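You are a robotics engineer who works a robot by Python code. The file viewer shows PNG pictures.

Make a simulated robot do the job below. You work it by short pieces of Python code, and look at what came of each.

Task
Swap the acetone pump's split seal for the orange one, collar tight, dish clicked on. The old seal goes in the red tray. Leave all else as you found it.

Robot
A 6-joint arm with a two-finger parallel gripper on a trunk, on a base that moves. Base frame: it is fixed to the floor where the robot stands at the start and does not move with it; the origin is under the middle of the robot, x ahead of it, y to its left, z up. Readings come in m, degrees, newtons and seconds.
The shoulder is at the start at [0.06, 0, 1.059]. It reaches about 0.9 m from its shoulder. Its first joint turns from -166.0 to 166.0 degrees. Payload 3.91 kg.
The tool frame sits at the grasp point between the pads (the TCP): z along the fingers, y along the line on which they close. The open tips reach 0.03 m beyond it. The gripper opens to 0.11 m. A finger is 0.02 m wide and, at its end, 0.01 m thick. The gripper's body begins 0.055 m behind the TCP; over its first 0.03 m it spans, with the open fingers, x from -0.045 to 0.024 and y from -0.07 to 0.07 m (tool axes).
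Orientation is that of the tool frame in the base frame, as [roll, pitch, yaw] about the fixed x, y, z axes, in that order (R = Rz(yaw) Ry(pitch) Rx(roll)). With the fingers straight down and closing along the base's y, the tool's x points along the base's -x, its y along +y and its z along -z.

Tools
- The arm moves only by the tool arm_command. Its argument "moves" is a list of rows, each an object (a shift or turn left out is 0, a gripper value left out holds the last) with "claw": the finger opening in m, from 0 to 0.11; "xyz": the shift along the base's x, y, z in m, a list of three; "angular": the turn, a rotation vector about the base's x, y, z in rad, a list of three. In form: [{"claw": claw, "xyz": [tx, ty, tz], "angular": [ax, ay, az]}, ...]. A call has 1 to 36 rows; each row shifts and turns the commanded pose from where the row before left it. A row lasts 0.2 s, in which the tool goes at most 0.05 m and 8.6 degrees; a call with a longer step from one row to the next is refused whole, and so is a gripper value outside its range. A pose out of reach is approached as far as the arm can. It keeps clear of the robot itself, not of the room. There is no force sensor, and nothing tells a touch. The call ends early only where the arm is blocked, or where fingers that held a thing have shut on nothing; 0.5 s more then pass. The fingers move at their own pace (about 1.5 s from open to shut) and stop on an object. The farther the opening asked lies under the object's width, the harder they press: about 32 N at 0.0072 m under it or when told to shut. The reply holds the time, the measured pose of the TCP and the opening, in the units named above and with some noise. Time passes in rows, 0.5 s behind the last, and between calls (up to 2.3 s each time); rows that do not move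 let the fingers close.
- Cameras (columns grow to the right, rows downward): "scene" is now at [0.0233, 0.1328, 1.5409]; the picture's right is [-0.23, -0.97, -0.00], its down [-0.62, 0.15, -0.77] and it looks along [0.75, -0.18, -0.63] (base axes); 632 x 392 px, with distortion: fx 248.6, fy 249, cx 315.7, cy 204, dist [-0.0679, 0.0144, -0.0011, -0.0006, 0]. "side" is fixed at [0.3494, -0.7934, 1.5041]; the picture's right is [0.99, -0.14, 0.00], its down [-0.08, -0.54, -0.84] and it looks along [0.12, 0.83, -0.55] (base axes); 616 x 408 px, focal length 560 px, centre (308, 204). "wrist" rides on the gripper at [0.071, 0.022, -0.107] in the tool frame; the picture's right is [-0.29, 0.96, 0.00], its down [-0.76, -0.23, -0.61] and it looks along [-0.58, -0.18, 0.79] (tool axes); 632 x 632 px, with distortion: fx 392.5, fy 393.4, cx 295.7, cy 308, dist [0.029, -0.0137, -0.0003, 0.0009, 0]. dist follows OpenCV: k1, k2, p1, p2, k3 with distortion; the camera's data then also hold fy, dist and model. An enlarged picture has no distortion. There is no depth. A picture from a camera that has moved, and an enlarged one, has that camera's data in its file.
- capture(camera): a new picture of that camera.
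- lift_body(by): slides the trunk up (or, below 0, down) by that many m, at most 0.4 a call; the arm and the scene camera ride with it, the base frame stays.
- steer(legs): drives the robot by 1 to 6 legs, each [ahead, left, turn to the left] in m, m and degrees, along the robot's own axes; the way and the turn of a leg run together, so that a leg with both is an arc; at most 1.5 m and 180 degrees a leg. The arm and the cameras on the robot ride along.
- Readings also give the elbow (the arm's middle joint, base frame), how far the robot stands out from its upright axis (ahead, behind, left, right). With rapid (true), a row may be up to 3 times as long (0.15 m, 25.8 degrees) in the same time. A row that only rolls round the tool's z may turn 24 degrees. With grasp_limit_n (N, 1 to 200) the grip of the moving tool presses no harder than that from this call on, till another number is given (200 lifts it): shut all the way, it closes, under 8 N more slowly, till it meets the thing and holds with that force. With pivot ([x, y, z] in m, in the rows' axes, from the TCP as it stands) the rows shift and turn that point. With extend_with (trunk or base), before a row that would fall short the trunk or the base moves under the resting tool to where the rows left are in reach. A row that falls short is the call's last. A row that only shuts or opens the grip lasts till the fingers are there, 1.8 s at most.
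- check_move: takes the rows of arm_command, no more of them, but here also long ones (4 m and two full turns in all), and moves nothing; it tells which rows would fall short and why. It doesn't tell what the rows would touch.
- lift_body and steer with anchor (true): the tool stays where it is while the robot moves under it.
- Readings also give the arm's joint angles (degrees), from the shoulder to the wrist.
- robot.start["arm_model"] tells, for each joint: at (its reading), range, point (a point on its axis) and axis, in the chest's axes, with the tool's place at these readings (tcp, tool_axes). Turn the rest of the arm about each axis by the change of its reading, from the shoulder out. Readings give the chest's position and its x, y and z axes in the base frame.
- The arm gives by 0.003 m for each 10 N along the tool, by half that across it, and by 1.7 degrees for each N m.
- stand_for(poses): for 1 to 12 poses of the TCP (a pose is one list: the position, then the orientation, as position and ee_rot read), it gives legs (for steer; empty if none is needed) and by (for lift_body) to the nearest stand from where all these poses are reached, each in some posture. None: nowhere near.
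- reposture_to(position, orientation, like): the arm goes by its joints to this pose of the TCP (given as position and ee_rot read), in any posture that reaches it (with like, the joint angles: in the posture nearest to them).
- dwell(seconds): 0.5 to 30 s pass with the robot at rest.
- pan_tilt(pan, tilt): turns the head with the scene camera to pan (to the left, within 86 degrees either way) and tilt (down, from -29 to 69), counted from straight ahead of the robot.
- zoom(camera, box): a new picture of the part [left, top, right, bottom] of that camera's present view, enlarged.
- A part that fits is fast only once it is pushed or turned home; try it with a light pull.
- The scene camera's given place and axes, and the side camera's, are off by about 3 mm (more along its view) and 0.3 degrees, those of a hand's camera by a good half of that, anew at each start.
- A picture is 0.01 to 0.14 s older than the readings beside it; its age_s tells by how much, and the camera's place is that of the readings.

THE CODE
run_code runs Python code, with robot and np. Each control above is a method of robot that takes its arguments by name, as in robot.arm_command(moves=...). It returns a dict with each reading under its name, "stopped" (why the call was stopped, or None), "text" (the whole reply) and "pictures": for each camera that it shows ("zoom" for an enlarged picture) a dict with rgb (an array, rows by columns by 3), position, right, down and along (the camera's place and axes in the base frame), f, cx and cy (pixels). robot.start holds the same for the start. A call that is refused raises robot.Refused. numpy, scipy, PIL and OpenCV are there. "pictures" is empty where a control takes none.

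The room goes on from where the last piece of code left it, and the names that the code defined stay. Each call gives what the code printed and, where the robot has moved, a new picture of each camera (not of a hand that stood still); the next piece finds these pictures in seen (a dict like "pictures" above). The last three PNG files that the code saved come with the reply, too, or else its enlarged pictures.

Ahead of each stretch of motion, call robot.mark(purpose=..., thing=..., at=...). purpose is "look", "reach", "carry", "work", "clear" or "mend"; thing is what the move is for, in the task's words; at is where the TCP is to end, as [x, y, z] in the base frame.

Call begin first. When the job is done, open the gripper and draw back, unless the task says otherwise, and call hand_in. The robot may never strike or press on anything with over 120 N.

Request:
begin()

```text
The code runs in /workdir/runs/start0.
clock: 0.0
position: [0.2597, -0.3543, 1.1426]
ee_rot: [180.0, 0.0, 180.0]
grip_width: 0.1101
joint angles: [60.4, 16.7, 0.0, 79.8, 0.0, 83.5, -60.4]
elbow: [0.0986, -0.0667, 1.4173]
trunk travel left (down, up): [-0.499, 0.091]
robot x, y, heading: [0.0019, -0.0004, 0.0]
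stands out: [0.313, 0.296, 0.296, 0.424]
chest position: [0.0003, 0.0003, 1.0586]
chest axes: [[1.0, 0.0, -0.0001], [0.0, 1.0, 0.0002], [0.0001, -0.0002, 1.0]]
head pan, tilt: [-13.3, 39.4]
at 0 s; pictures: scene, wrist, side
```

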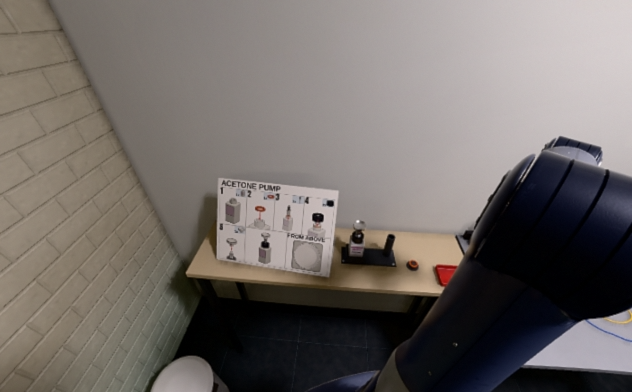

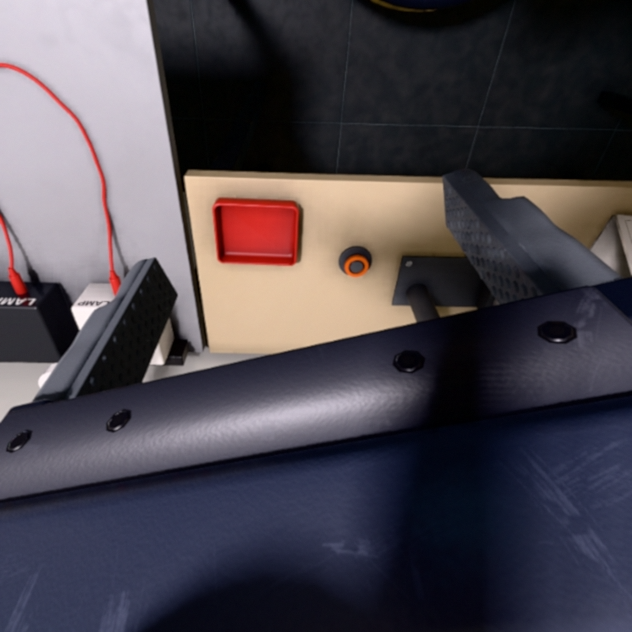

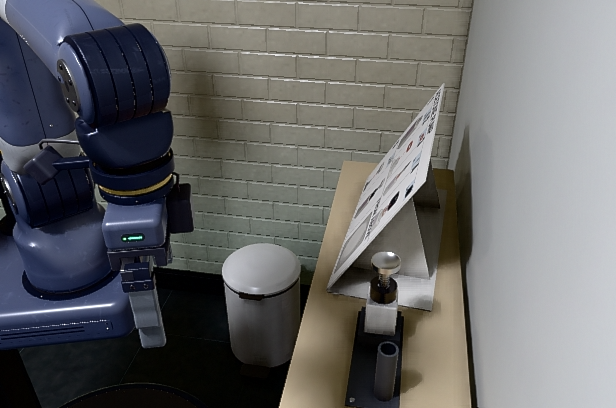

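```python
from PIL import Image
import cv2, json
def save(p,name):
    Image.fromarray(p['rgb']).save(name)
print({k:(v if k not in('pictures','text') else '') for k,v in robot.start.items()})
z=robot.zoom(camera='scene',box=[210,170,345,285]); save(z['pictures']['zoom'],'a.png'); print(z['text'])
z=robot.zoom(camera='scene',box=[335,205,465,295]); save(z['pictures']['zoom'],'b.png')
z=robot.zoom(camera='side',box=[320,240,450,408]); save(z['pictures']['zoom'],'c.png')
print({k:v for k,v in z['pictures']['zoom'].items() if k!='rgb'})
```

```text
{'stopped': None, 'text': '', 'clock': 0.0, 'position': [0.2597, -0.3543, 1.1426], 'ee_rot': [180.0, 0.0, 180.0], 'grip_width': 0.1101, 'joint angles': [60.4, 16.7, 0.0, 79.8, 0.0, 83.5, -60.4], 'elbow': [0.0986, -0.0667, 1.4173], 'trunk travel left (down, up)': [-0.499, 0.091], 'robot x, y, heading': [0.0019, -0.0004, 0.0], 'stands out': [0.313, 0.296, 0.296, 0.424], 'chest position': [0.0003, 0.0003, 1.0586], 'chest axes': [[1.0, 0.0, -0.0001], [0.0, 1.0, 0.0002], [0.0001, -0.0002, 1.0]], 'head pan, tilt': [-13.3, 39.4], 'pictures': '', 'arm_model': {'at': [60.45, 16.73, 0.0, 79.81, 0.0, 83.46, -60.45], 'range': [[-164.0, 164.0], [-84.0, 118.0], [0.0, 0.0], [2.0, 152.0], [-164.0, 164.0], [-115.0, 115.0], [-172.0, 172.0]], 'point': [[0.0599, 0.0002, -0.1655], [0.0599, 0.0003, 0.0002], [0.0754, -0.0271, 0.1048], [0.0974, -0.0658, 0.3574], [0.1484, -0.1558, 0.3154], [0.2603, -0.3533, 0.2894], [0.2603, -0.3533, 0.2194]], 'axis': [[0.0001, -0.0002, -1.0], [0.8699, 0.4932, 0.0], [0.0, 0.0, 0.0], [0.8699, 0.4932, 0.0], [0.49, -0.8643, -0.1137], [0.8699, 0.4932, -0.0001], [0.0, -0.0003, -1.0]], 'slides': [False, False, False, False, False, False, False], 'tcp': [0.2603, -0.3533, 0.0844], 'tool_axes': [[-1.0, 0.0, 0.0], [0.0, 1.0, -0.0003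], [0.0, -0.0003, -1.0]]}}
3.33 times; it has an f, cx and cy of its own
{'position': array([ 0.3494, -0.7934,  1.5041]), 'right': array([ 0.9896, -0.1437,  0.    ]), 'down': array([-0.0788, -0.5426, -0.8363]), 'along': array([ 0.1202,  0.8276, -0.5483]), 'f': 1361.2, 'cx': 121.0, 'cy': -87.4, 'age_s': 0.02}
at 0 s; pictures: a.png, b.png, c.png
```

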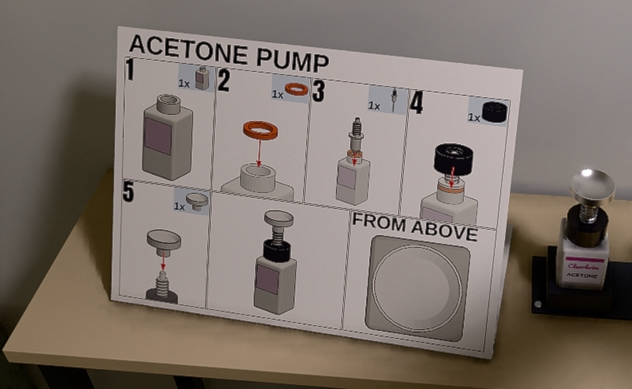

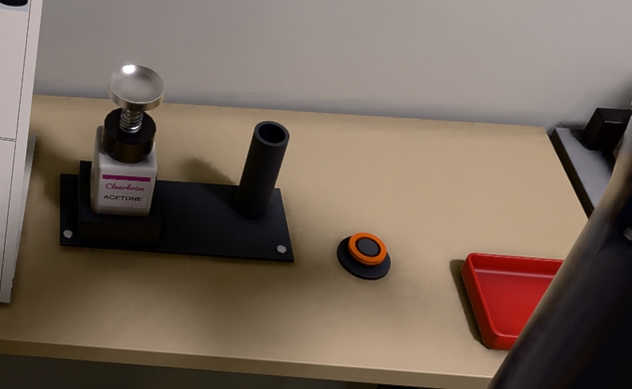

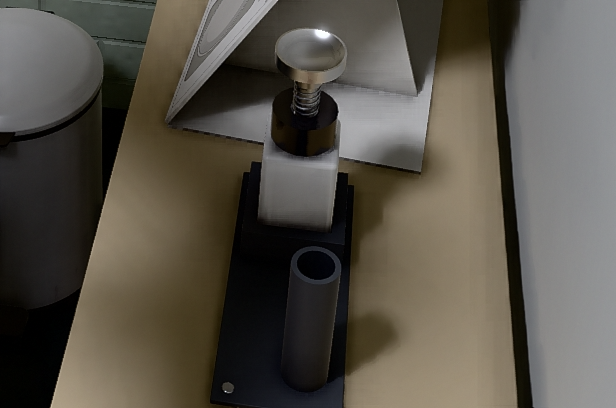

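```python
z=robot.zoom(camera='scene',box=[214,180,282,235]); save(z['pictures']['zoom'],'a.png'); print(z['text'])
z=robot.zoom(camera='scene',box=[272,190,340,245]); save(z['pictures']['zoom'],'b.png')
z=robot.zoom(camera='scene',box=[214,220,292,275]); save(z['pictures']['zoom'],'c.png')
```

```text
7.01 times; it has an f, cx and cy of its own
at 0 s; pictures: a.png, b.png, c.png
```

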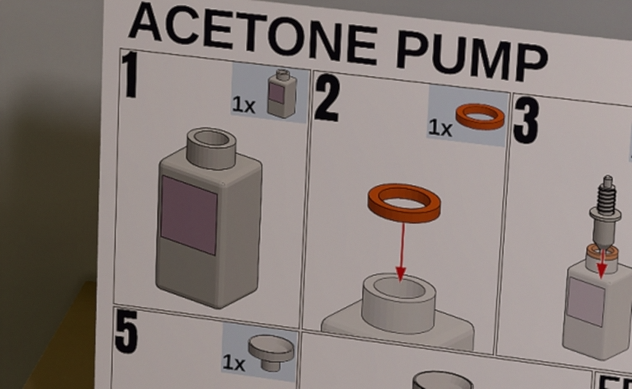

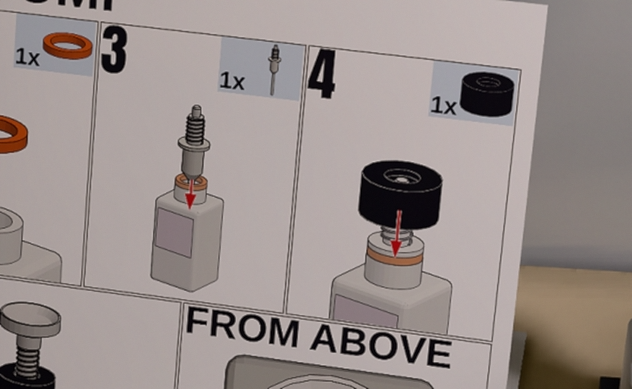

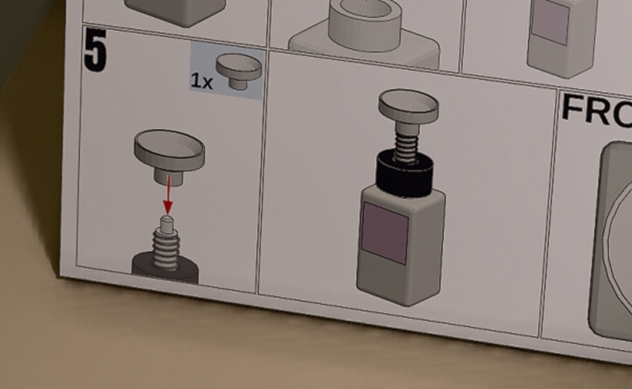

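```python
Z={}
def zoom(cam,box,name,key=None):
    z=robot.zoom(camera=cam,box=box)['pictures']['zoom']; save(z,name); Z[key or name]=z
    print(name,z['rgb'].shape,{k:v for k,v in z.items() if k!='rgb'})
    return z
s1=zoom('scene',[332,212,402,272],'a.png','s1')
d1=zoom('side',[345,245,425,345],'b.png','d1')
w1=zoom('wrist',[320,220,500,340],'c.png','w1')
for k,p in robot.start['pictures'].items(): print(k,{a:b for a,b in p.items() if a!='rgb'})
```

```text
a.png (389, 632, 3) {'position': array([0.0233, 0.1328, 1.5409]), 'right': array([-2.303e-01, -9.731e-01, -2.000e-04]), 'down': array([-0.6173,  0.1462, -0.773 ]), 'along': array([ 0.7523, -0.1779, -0.6344]), 'f': 1588.7, 'cx': -16.0, 'cy': -51.3, 'age_s': 0.039}
b.png (408, 616, 3) {'position': array([ 0.3494, -0.7934,  1.5041]), 'right': array([ 0.9896, -0.1437,  0.    ]), 'down': array([-0.0788, -0.5426, -0.8363]), 'along': array([ 0.1202,  0.8276, -0.5483]), 'f': 2286.8, 'cx': -6.2, 'cy': -167.3, 'age_s': 0.02}
c.png (632, 632, 3) {'position': array([ 0.1897, -0.3326,  1.2495]), 'right': array([ 2.892e-01,  9.573e-01, -5.000e-04]), 'down': array([ 0.7606, -0.2293,  0.6074]), 'along': array([ 0.5813, -0.176 , -0.7945]), 'f': 1391.2, 'cx': -86.1, 'cy': 414.6, 'age_s': 0.037}
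scene {'position': array([0.0233, 0.1328, 1.5409]), 'right': array([-2.303e-01, -9.731e-01, -2.000e-04]), 'down': array([-0.6173,  0.1462, -0.773 ]), 'along': array([ 0.7523, -0.1779, -0.6344]), 'f': 248.6, 'cx': 315.7, 'cy': 204.0, 'fy': 249.0, 'dist': array([-0.0679,  0.0144, -0.0011, -0.0006,  0.    ]), 'model': 'radial', 'age_s': 0.039}
wrist {'position': array([ 0.1897, -0.3326,  1.2495]), 'right': array([ 2.892e-01,  9.573e-01, -5.000e-04]), 'down': array([ 0.7606, -0.2293,  0.6074]), 'along': array([ 0.5813, -0.176 , -0.7945]), 'f': 392.5, 'cx': 295.7, 'cy': 308.0, 'fy': 393.4, 'dist': array([ 0.029 , -0.0137, -0.0003,  0.0009,  0.    ]), 'model': 'radial', 'age_s': 0.037}
side {'position': array([ 0.3494, -0.7934,  1.5041]), 'right': array([ 0.9896, -0.1437,  0.    ]), 'down': array([-0.0788, -0.5426, -0.8363]), 'along': array([ 0.1202,  0.8276, -0.5483]), 'f': 560.5, 'cx': 308.0, 'cy': 204.0, 'age_s': 0.02}
at 0 s; pictures: a.png, b.png, c.png
```

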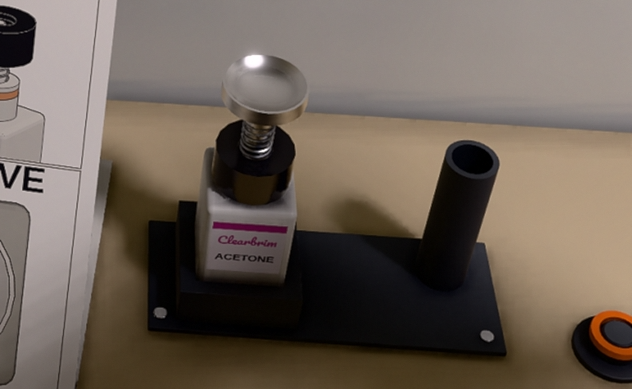

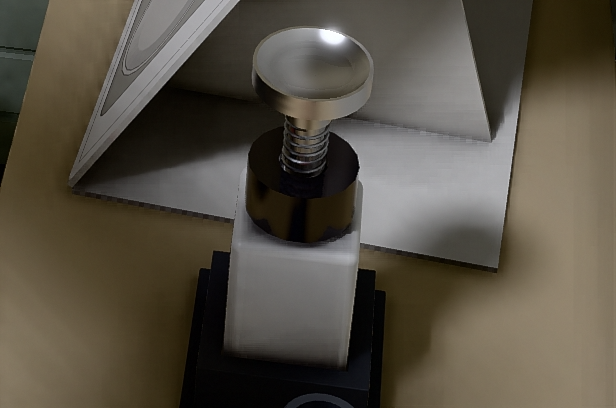

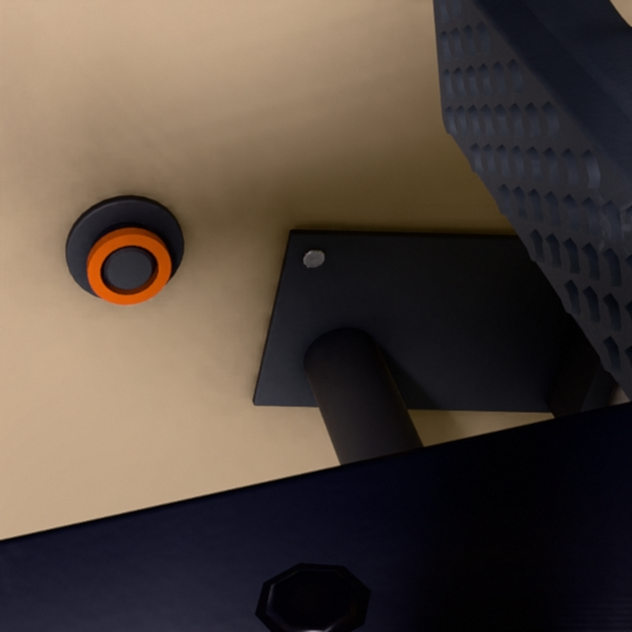

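```python
def ray(p,u,v):
    if 'dist' in p:
        K=np.array([[p['f'],0,p['cx']],[0,p.get('fy',p['f']),p['cy']],[0,0,1]])
        x,y=cv2.undistortPoints(np.array([[[u,v]]],float),K,np.array(p['dist'],float))[0,0]
    else:
        x=(u-p['cx'])/p['f']; y=(v-p['cy'])/p['f']
    d=np.array(p['along'])+x*np.array(p['right'])+y*np.array(p['down'])
    return np.array(p['position'],float),d/np.linalg.norm(d)
def tri(*obs):
    A=np.zeros((3,3));b=np.zeros(3);rs=[ray(*o) for o in obs]
    for o,d in rs:
        M=np.eye(3)-np.outer(d,d);A+=M;b+=M@o
    X=np.linalg.solve(A,b)
    return X.round(4),[round(float(np.linalg.norm(np.cross(X-o,d))),4) for o,d in rs]
def onz(p,u,v,z):
    o,d=ray(p,u,v); return (o+d*(z-o[2])/d[2]).round(4)
def proj(p,X):
    X=np.atleast_2d(X)-np.array(p['position'])
    c=np.stack([X@np.array(p['right']),X@np.array(p['down']),X@np.array(p['along'])],1)
    if 'dist' in p:
        K=np.array([[p['f'],0,p['cx']],[0,p.get('fy',p['f']),p['cy']],[0,0,1]])
        return cv2.projectPoints(c.reshape(-1,1,3),np.zeros(3),np.zeros(3),K,np.array(p['dist'],float))[0].reshape(-1,2)
    return np.stack([p['cx']+p['f']*c[:,0]/c[:,2],p['cy']+p['f']*c[:,1]/c[:,2]],1)
d2=zoom('side',[335,320,435,408],'a.png','d2')
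s2=zoom('scene',[385,240,460,290],'b.png','s2')
print('dish top',tri((s1,265,82),(d1,313,64)))
print('screw',tri((s1,487,336),(w1,314,259)))
print('plate corner',tri((s1,505,353),(w1,291,231)))
print('plate corner2',tri((s1,484,243),(w1,254,404)))
```

```text
a.png (408, 616, 3) {'position': array([ 0.3494, -0.7934,  1.5041]), 'right': array([ 0.9896, -0.1437,  0.    ]), 'down': array([-0.0788, -0.5426, -0.8363]), 'along': array([ 0.1202,  0.8276, -0.5483]), 'f': 2598.6, 'cx': -49.0, 'cy': -537.8, 'age_s': 0.02}
b.png (389, 632, 3) {'position': array([0.0233, 0.1328, 1.5409]), 'right': array([-2.303e-01, -9.731e-01, -2.000e-04]), 'down': array([-0.6173,  0.1462, -0.773 ]), 'along': array([ 0.7523, -0.1779, -0.6344]), 'f': 1841.6, 'cx': -494.6, 'cy': -268.2, 'age_s': 0.039}
dish top (array([ 0.5662, -0.1466,  0.9622]), [0.0024, 0.0024])
screw (array([ 0.4916, -0.2682,  0.8061]), [0.0034, 0.0034])
plate corner (array([ 0.4801, -0.2743,  0.8027]), [0.004, 0.004])
plate corner2 (array([ 0.5556, -0.2994,  0.8028]), [0.0036, 0.0036])
at 0 s; pictures: a.png, b.png
```

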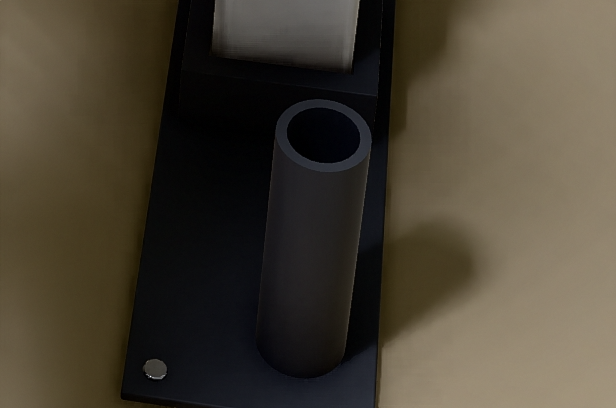

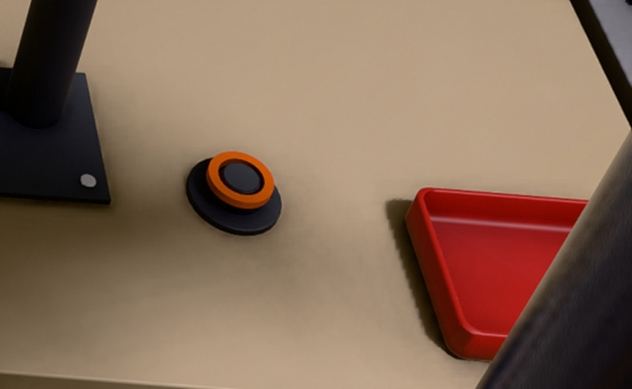

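```python
print('screw s,d',tri((s1,487,336),(d2,155,369)))
print('screw w,d',tri((w1,314,259),(d2,155,369)))
print('screw all',tri((s1,487,336),(w1,314,259),(d2,155,369)))
print('tube top',tri((s1,472,160),(d2,323,135)))
print('seal top',tri((s2,241,177),(w1,128,269)))
s3=zoom('scene',[170,200,470,320],'a.png','s3')
w2=zoom('wrist',[170,150,420,370],'b.png','w2')
w3=zoom('wrist',[320,228,390,298],'c.png','w3')
```

```text
screw s,d (array([ 0.4935, -0.2702,  0.8049]), [0.0025, 0.0025])
screw w,d (array([ 0.4923, -0.2673,  0.7991]), [0.0001, 0.0001])
screw all (array([ 0.4925, -0.2691,  0.8036]), [0.0039, 0.003, 0.0015])
tube top (array([ 0.5423, -0.265 ,  0.8995]), [0.0021, 0.0021])
seal top (array([ 0.4703, -0.335 ,  0.8155]), [0.0037, 0.0037])
a.png (389, 632, 3) {'position': array([0.0233, 0.1328, 1.5409]), 'right': array([-2.303e-01, -9.731e-01, -2.000e-04]), 'down': array([-0.6173,  0.1462, -0.773 ]), 'along': array([ 0.7523, -0.1779, -0.6344]), 'f': 503.8, 'cx': 306.0, 'cy': 76.3, 'age_s': 0.039}
b.png (632, 632, 3) {'position': array([ 0.1897, -0.3326,  1.2495]), 'right': array([ 2.892e-01,  9.573e-01, -5.000e-04]), 'down': array([ 0.7606, -0.2293,  0.6074]), 'along': array([ 0.5813, -0.176 , -0.7945]), 'f': 995.5, 'cx': 317.9, 'cy': 436.5, 'age_s': 0.037}
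c.png (632, 632, 3) {'position': array([ 0.1897, -0.3326,  1.2495]), 'right': array([ 2.892e-01,  9.573e-01, -5.000e-04]), 'down': array([ 0.7606, -0.2293,  0.6074]), 'along': array([ 0.5813, -0.176 , -0.7945]), 'f': 3554.2, 'cx': -219.9, 'cy': 721.7, 'age_s': 0.037}
at 0 s; pictures: a.png, b.png, c.png
```

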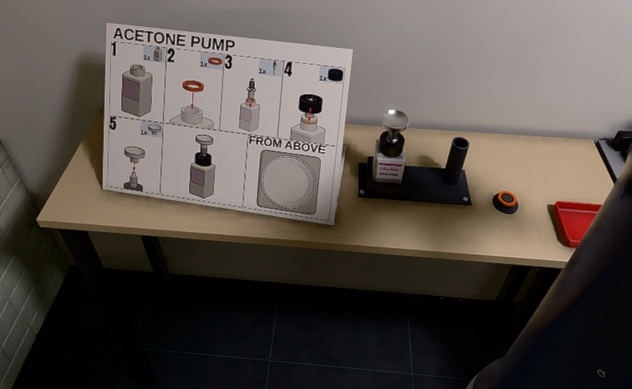

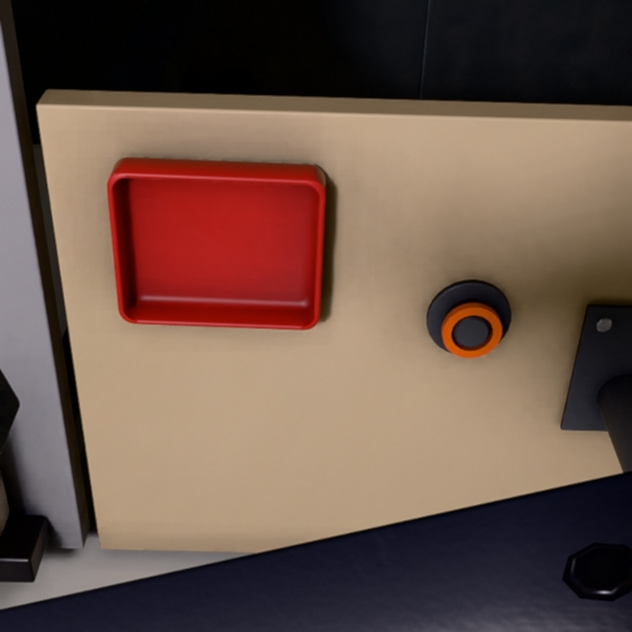

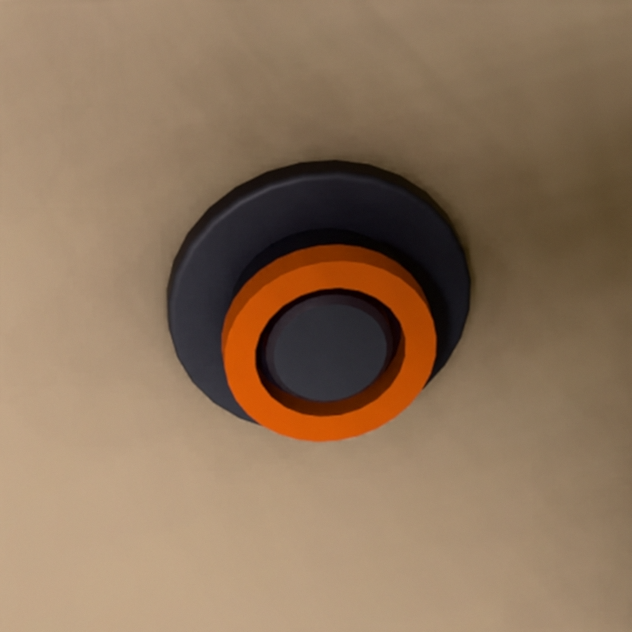

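```python
d3=zoom('side',[0,0,260,360],'a.png','d3')
d4=zoom('side',[300,70,500,330],'b.png','d4')
d5=zoom('side',[90,240,200,360],'c.png','d5')
P0=robot.start['pictures']
print(proj(d3,[P0['wrist']['position'],robot.start['position']]))
print(proj(d5,[np.array(robot.start['position'])+[dx,dy,-0.03] for dx in(-.01,.01) for dy in (-.055,.055)]))
print('card TR',tri((s3,352,49),(P0['side'],441,88)))
print('card TL',tri((s3,107,23),(P0['side'],444,84)))
print('card BR',tri((s3,333,225),(P0['side'],328,288)))
```

```text
a.png (408, 616, 3) {'position': array([ 0.3494, -0.7934,  1.5041]), 'right': array([ 0.9896, -0.1437,  0.    ]), 'down': array([-0.0788, -0.5426, -0.8363]), 'along': array([ 0.1202,  0.8276, -0.5483]), 'f': 635.2, 'cx': 349.1, 'cy': 231.2, 'age_s': 0.02}
b.png (408, 616, 3) {'position': array([ 0.3494, -0.7934,  1.5041]), 'right': array([ 0.9896, -0.1437,  0.    ]), 'down': array([-0.0788, -0.5426, -0.8363]), 'along': array([ 0.1202,  0.8276, -0.5483]), 'f': 879.5, 'cx': 163.6, 'cy': 210.3, 'age_s': 0.02}
c.png (408, 616, 3) {'position': array([ 0.3494, -0.7934,  1.5041]), 'right': array([ 0.9896, -0.1437,  0.    ]), 'down': array([-0.0788, -0.5426, -0.8363]), 'along': array([ 0.1202,  0.8276, -0.5483]), 'f': 1905.7, 'cx': 862.2, 'cy': -122.4, 'age_s': 0.02}
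[[ 65.20400378 200.15427942]
 [173.97236016 313.23118641]]
[[298.94193387 342.00257764]
 [333.52927026  86.89657178]
 [373.65441042 334.12472519]
 [397.02886356  81.18557638]]
card TR (array([ 0.6145, -0.0629,  1.1553]), [0.0574, 0.0574])
card TL (array([0.8029, 0.2966, 1.0637]), [0.0027, 0.0027])
card BR (array([ 0.4981, -0.0263,  0.8068]), [0.0001, 0.0001])
at 0 s; pictures: a.png, b.png, c.png
```

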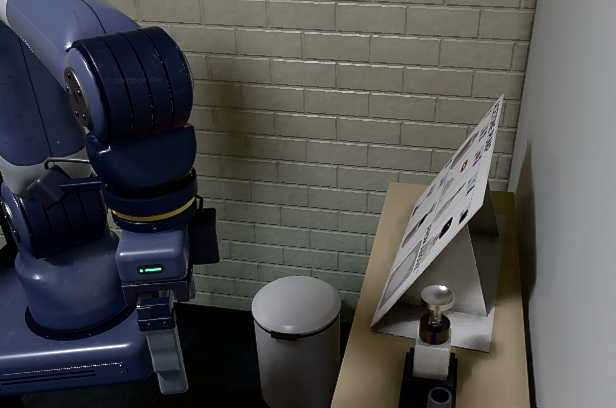

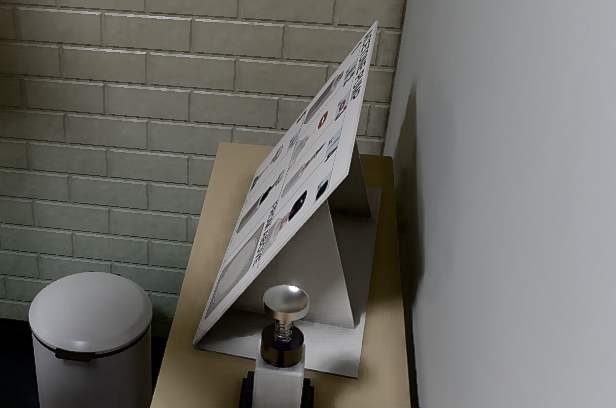

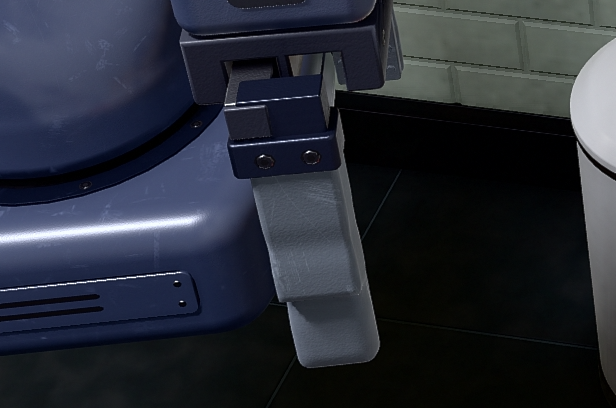

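```python
print('card TR',tri((s3,352,49),(d4,348,175)))
print('card base corner',onz(d1,498,268,0.802), onz(d1,70,190,0.802))
print('table corners',onz(w2,37,105,0.797),onz(w2,99,549,0.797),onz(w2,630,121,0.797),onz(d4,219,143,0.797),onz(d4,392,156,0.797),onz(d4,407,405,0.797),onz(d4,152,405,0.797))
print('tray',[onz(w2,u,v,0.817) for u,v in[(108,175),(325,183),(318,328),(120,322)]])
print('tray c',tri((s2,421,190),(w2,315,326)))
def circ(c,r,n=72):
    t=np.linspace(0,2*np.pi,n,endpoint=False);return np.stack([c[0]+r*np.cos(t),c[1]+r*np.sin(t),np.full(n,c[2])],1)
def overlay(p,circles,name,scale=2,pts=(),gain=1.0,crop=None):
    im=(255*(p['rgb']/255.)**(1/gain)).astype(np.uint8)
    im=cv2.resize(im,None,fx=scale,fy=scale,interpolation=cv2.INTER_CUBIC)
    for c,r in circles:
        for u,v in proj(p,circ(c,r)):
            cv2.circle(im,(int(round((u+.5)*scale-.5)),int(round((v+.5)*scale-.5))),1,(0,255,0),-1)
    for X in pts:
        u,v=proj(p,X)[0]; cv2.drawMarker(im,(int(round((u+.5)*scale-.5)),int(round((v+.5)*scale-.5))),(255,0,255),cv2.MARKER_CROSS,9,1)
    if crop: im=im[crop[1]*scale:crop[3]*scale,crop[0]*scale:crop[2]*scale]
    Image.fromarray(im).save(name)
c=onz(d1,313,64,0.958);print(c)
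x,y=c[:2]
overlay(d1,[((x,y,.958),.023),((x,y,.948),.023),((x,y,.914),.0215),((x,y,.893),.0215)],'a.png',3,gain=1.6,crop=(160,0,460,408))
overlay(s1,[((x,y,.958),.023),((x,y,.948),.023),((x,y,.914),.0215),((x,y,.893),.0215)],'b.png',3,gain=1.6,crop=(130,0,430,389))
```

```text
card TR (array([ 0.6356, -0.0882,  1.0633]), [0.0026, 0.0026])
card base corner [ 0.6703 -0.106   0.802 ] [ 0.4951 -0.0302  0.802 ]
table corners [ 0.3016 -0.5005  0.797 ] [ 0.5661 -0.5897  0.797 ] [ 0.3872 -0.2424  0.797 ] [0.6247 0.4623 0.797 ] [0.8933 0.3794 0.797 ] [ 0.7125 -0.1497  0.797 ] [ 0.4359 -0.1095  0.797 ]
tray [array([ 0.335 , -0.4766,  0.817 ]), array([ 0.3673, -0.3831,  0.817 ]), array([ 0.4402, -0.4084,  0.817 ]), array([ 0.408 , -0.5027,  0.817 ])]
tray c (array([ 0.4394, -0.4087,  0.8231]), [0.0037, 0.0037])
[ 0.5654 -0.144   0.958 ]
at 0 s; pictures: a.png, b.png
```

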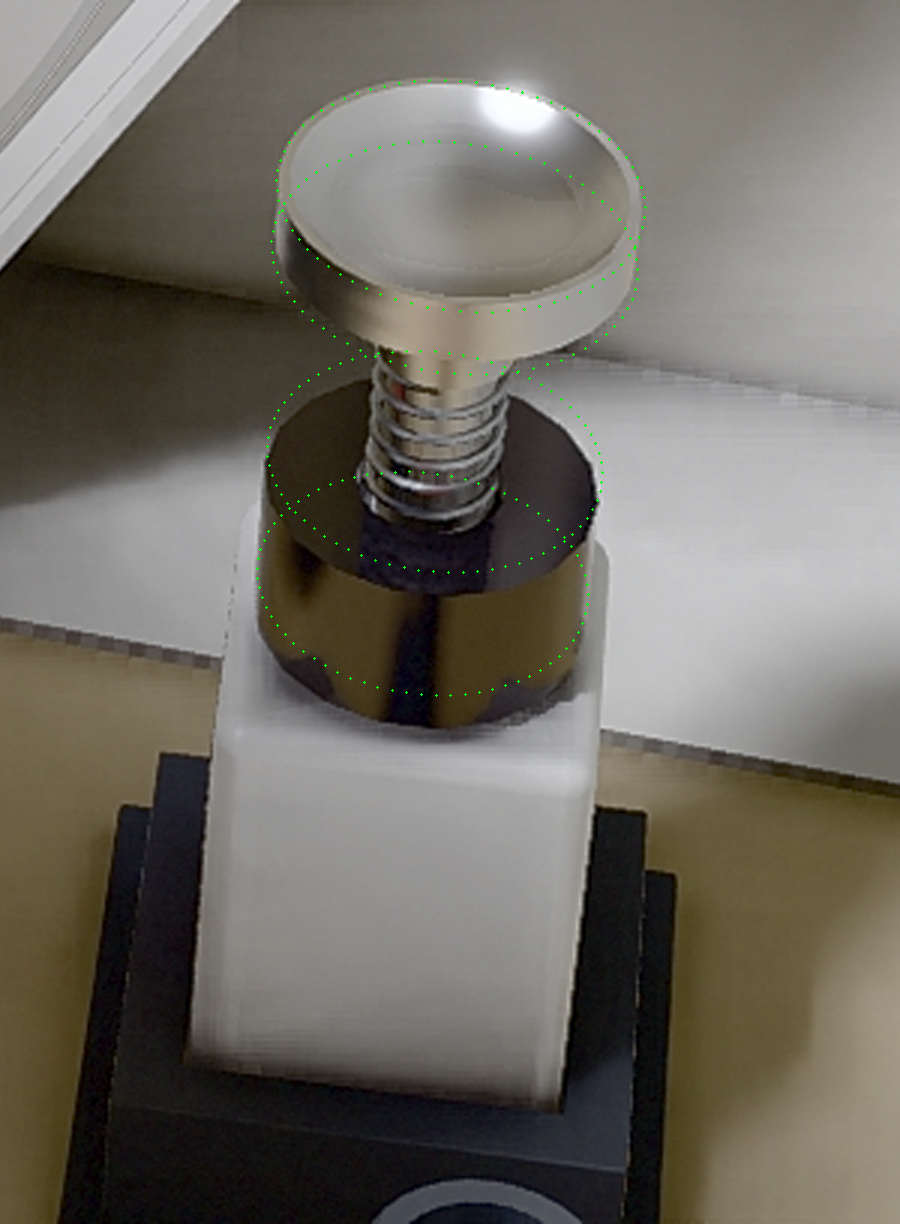

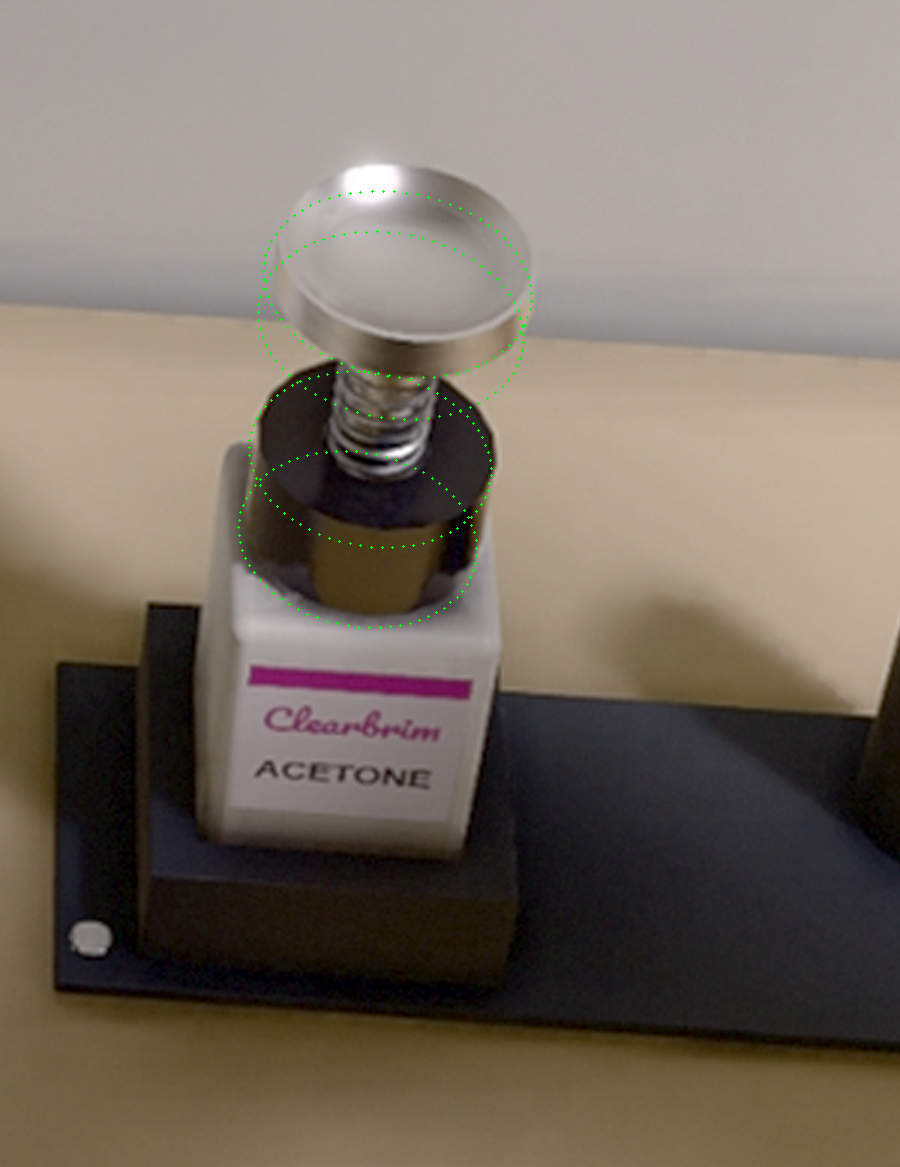

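```python
from scipy.spatial.transform import Rotation as Rot
cmd={'p':np.array([0.2602,-0.3542,1.1427]),'th':0.0,'claw':0.11}
LOG=[]
def show(r):
    print({k:r[k] for k in ('stopped','clock','position','ee_rot','grip_width','joint angles','chest position','robot x, y, heading') if k in r},'cmd',cmd['p'].round(4),round(cmd['th'],1))
def path_rows(wps,th=None,claw=None,v=0.04,w=7.5,blend=0.02,claw_from=0.0,nmin=2,th_span=(0,1)):
    """smooth rows through waypoints (corners rounded), eased at both ends"""
    P=[cmd['p']]+[np.array(q,float) for q in wps]
    pts=[P[0]]
    for i in range(1,len(P)-1):
        a,b,c=P[i-1],P[i],P[i+1]
        la,lc=np.linalg.norm(b-a),np.linalg.norm(c-b)
        r=min(blend,la/2,lc/2)
        p0=b+(a-b)/la*r;p2=b+(c-b)/lc*r
        for t in np.linspace(0,1,12): pts.append((1-t)**2*p0+2*t*(1-t)*b+t*t*p2)
    pts.append(P[-1]);pts=np.array(pts)
    s=np.r_[0,np.cumsum(np.linalg.norm(np.diff(pts,axis=0),axis=1))];L=s[-1]
    dth=0 if th is None else th-cmd['th']
    n=nmin
    while True:
        k=np.arange(n);wt=np.minimum(1,np.minimum((k+1)/3,(n-k)/3.5));wt/=wt.sum()
        if wt.max()*L<=v and wt.max()*abs(dth)/(th_span[1]-th_span[0])<=w: break
        n+=1
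    f=np.r_[0,np.cumsum(wt)]
    Q=np.stack([np.interp(f*L,s,pts[:,j]) for j in range(3)],1) if L>1e-9 else np.tile(P[0],(n+1,1))
    T=dth*np.clip((f-th_span[0])/(th_span[1]-th_span[0]),0,1)
    rows=[]
    for i in range(n):
        row={'xyz':(Q[i+1]-Q[i]).tolist(),'angular':[0,0,float(np.radians(T[i+1]-T[i]))]}
        if claw is not None and f[i]>=claw_from: row['claw']=claw
        rows.append(row)
    cmd['p']=P[-1].copy();cmd['th']+=dth
    if claw is not None: cmd['claw']=claw
    return rows
def run(rows,**kw):
    r=robot.arm_command(moves=rows,**kw);show(r);LOG.append((cmd['p'].copy(),cmd['th'],r));return r
def go(wps,**kw):
    lim=kw.pop('lim',None)
    return run(path_rows(wps,**kw),**({} if lim is None else {'grasp_limit_n':lim}))
def grip(c,lim=None):
    cmd['claw']=c
    return run([{'claw':c}],**({} if lim is None else {'grasp_limit_n':lim}))
print(robot.check_move(moves=[{'xyz':[0.305,0.21,-0.12],'angular':[0,0,0.35]},{'xyz':[0,0,-0.1]},{'xyz':[0,0,0.16]},{'xyz':[-0.04,-0.31,0]},{'xyz':[0,0,-0.25]},{'xyz':[-0.14,0,0.01]}])['text'])
robot.mark(purpose='reach',thing='dish',at=[0.565,-0.144,0.975])
r=go([[0.565,-0.144,1.06],[0.565,-0.144,1.02]],th=20,claw=0.07,blend=0.04)
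print(r['text'])
```

```text
every row is in reach
{'stopped': None, 'clock': 3.6, 'position': [0.5655, -0.1431, 1.0195], 'ee_rot': [-179.9, -0.1, -160.0], 'grip_width': 0.0699, 'joint angles': [15.8, 40.4, 0.0, 67.3, 0.0, 72.1, -35.8], 'chest position': [0.0017, 0.0006, 1.0585], 'robot x, y, heading': [0.0019, -0.0004, 0.0]} cmd [ 0.565 -0.144  1.02 ] 20.0
clock: 3.6
position: [0.5655, -0.1431, 1.0195]
ee_rot: [-179.9, -0.1, -160.0]
grip_width: 0.0699
joint angles: [15.8, 40.4, 0.0, 67.3, 0.0, 72.1, -35.8]
elbow: [0.2661, -0.0603, 1.3575]
joints allow a turn about the tool's z of: [200.0, -130.0]
trunk travel left (down, up): [-0.499, 0.091]
robot x, y, heading: [0.0019, -0.0004, 0.0]
stands out: [0.613, 0.296, 0.296, 0.296]
chest position: [0.0017, 0.0006, 1.0585]
chest axes: [[1.0, 0.0, -0.0009], [0.0, 1.0, -0.0001], [0.0009, 0.0001, 1.0]]
head pan, tilt: [-13.3, 39.4]
at 4 s; pictures: scene, wrist, side
```

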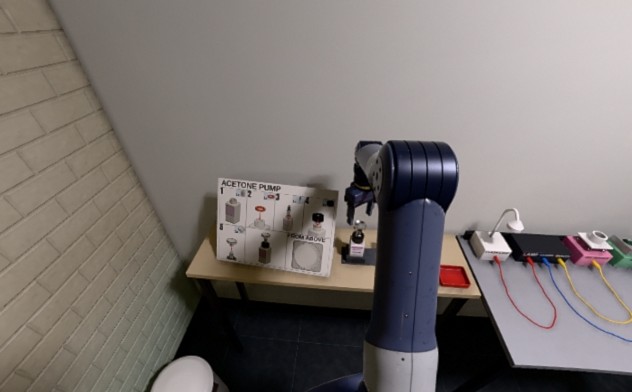

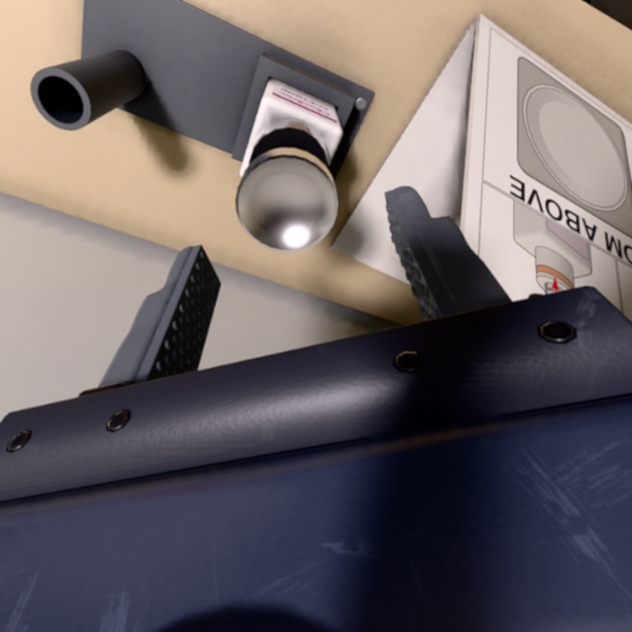

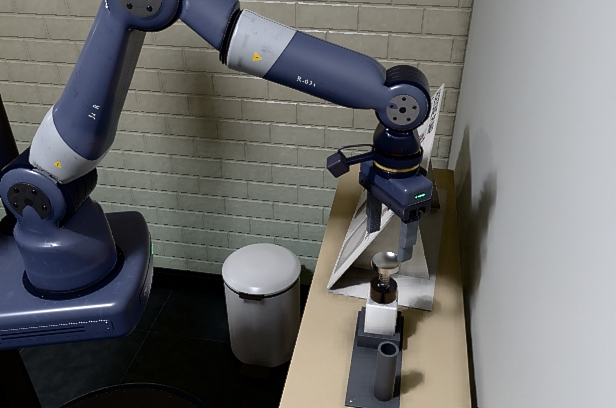

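```python
PB=dict(seen)
wb1=zoom('wrist',[215,40,435,260],'a.png','wb1')
wb2=zoom('wrist',[15,30,155,170],'b.png','wb2')
db1=zoom('side',[320,130,460,310],'c.png','db1')
```

```text
a.png (632, 632, 3) {'position': array([ 0.4933, -0.1468,  1.1259]), 'right': array([-5.510e-02,  9.985e-01, -8.000e-04]), 'down': array([0.7936, 0.0443, 0.6068]), 'along': array([ 0.606 ,  0.0328, -0.7949]), 'f': 1131.6, 'cx': 232.4, 'cy': 765.7, 'age_s': 0.031}
b.png (632, 632, 3) {'position': array([ 0.4933, -0.1468,  1.1259]), 'right': array([-5.510e-02,  9.985e-01, -8.000e-04]), 'down': array([0.7936, 0.0443, 0.6068]), 'along': array([ 0.606 ,  0.0328, -0.7949]), 'f': 1791.1, 'cx': 1266.9, 'cy': 1251.1, 'age_s': 0.031}
c.png (408, 616, 3) {'position': array([ 0.3494, -0.7934,  1.5041]), 'right': array([ 0.9896, -0.1437,  0.    ]), 'down': array([-0.0788, -0.5426, -0.8363]), 'along': array([ 0.1202,  0.8276, -0.5483]), 'f': 1270.4, 'cx': 122.1, 'cy': 167.7, 'age_s': 0.014}
at 4 s; pictures: a.png, b.png, c.png
```

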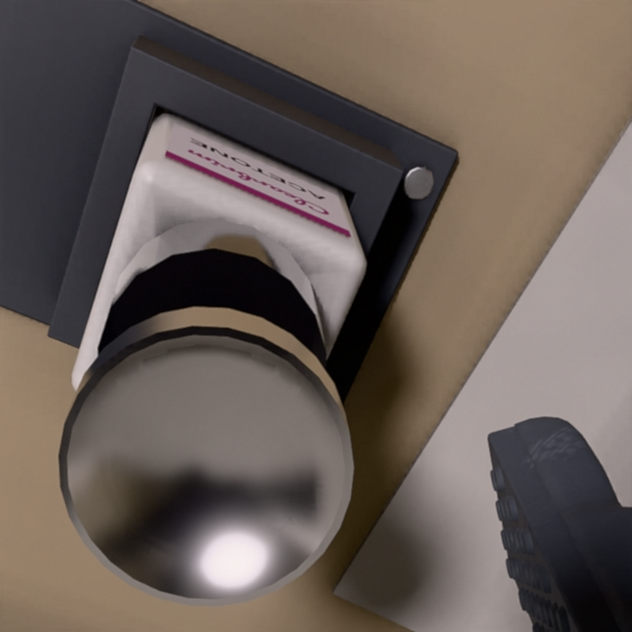

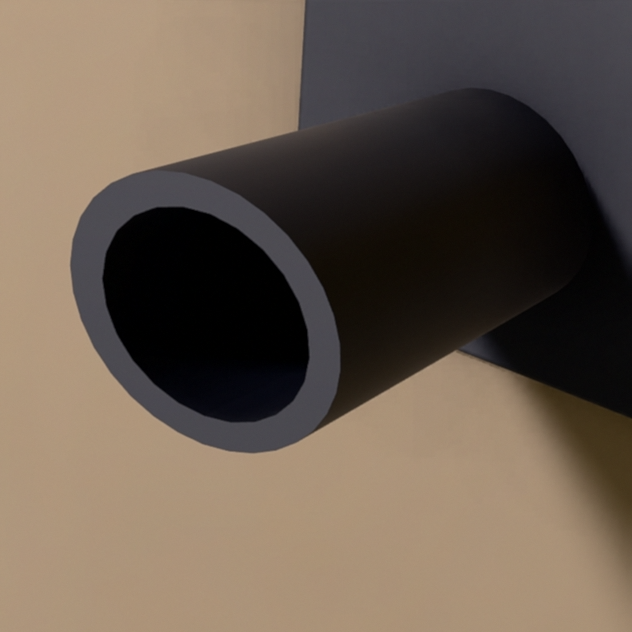

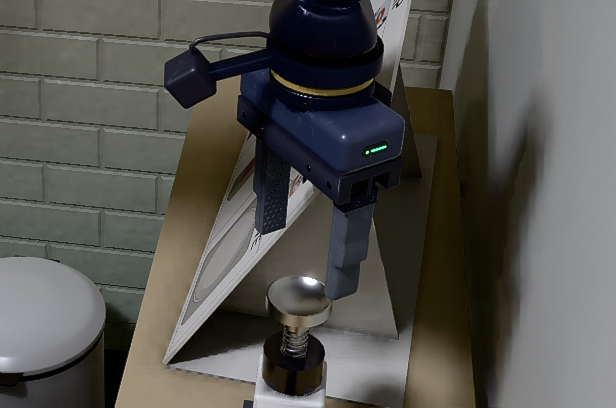

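```python
sb1=zoom('scene',[315,160,395,250],'a.png','sb1')
wb3=zoom('wrist',[160,110,460,410],'b.png','wb3')
db2=zoom('side',[350,205,430,305],'c.png','db2')
```

```text
a.png (389, 632, 3) {'position': array([0.0246, 0.1333, 1.5408]), 'right': array([-2.303e-01, -9.731e-01,  3.000e-04]), 'down': array([-0.6179,  0.146 , -0.7726]), 'along': array([ 0.7518, -0.1781, -0.6349]), 'f': 1067.6, 'cx': 145.4, 'cy': 190.1, 'age_s': 0.033}
b.png (632, 632, 3) {'position': array([ 0.4933, -0.1468,  1.1259]), 'right': array([-5.510e-02,  9.985e-01, -8.000e-04]), 'down': array([0.7936, 0.0443, 0.6068]), 'along': array([ 0.606 ,  0.0328, -0.7949]), 'f': 830.8, 'cx': 286.3, 'cy': 416.0, 'age_s': 0.031}
c.png (408, 616, 3) {'position': array([ 0.3494, -0.7934,  1.5041]), 'right': array([ 0.9896, -0.1437,  0.    ]), 'down': array([-0.0788, -0.5426, -0.8363]), 'along': array([ 0.1202,  0.8276, -0.5483]), 'f': 2286.8, 'cx': -26.6, 'cy': -4.1, 'age_s': 0.014}
at 4 s; pictures: a.png, b.png, c.png
```

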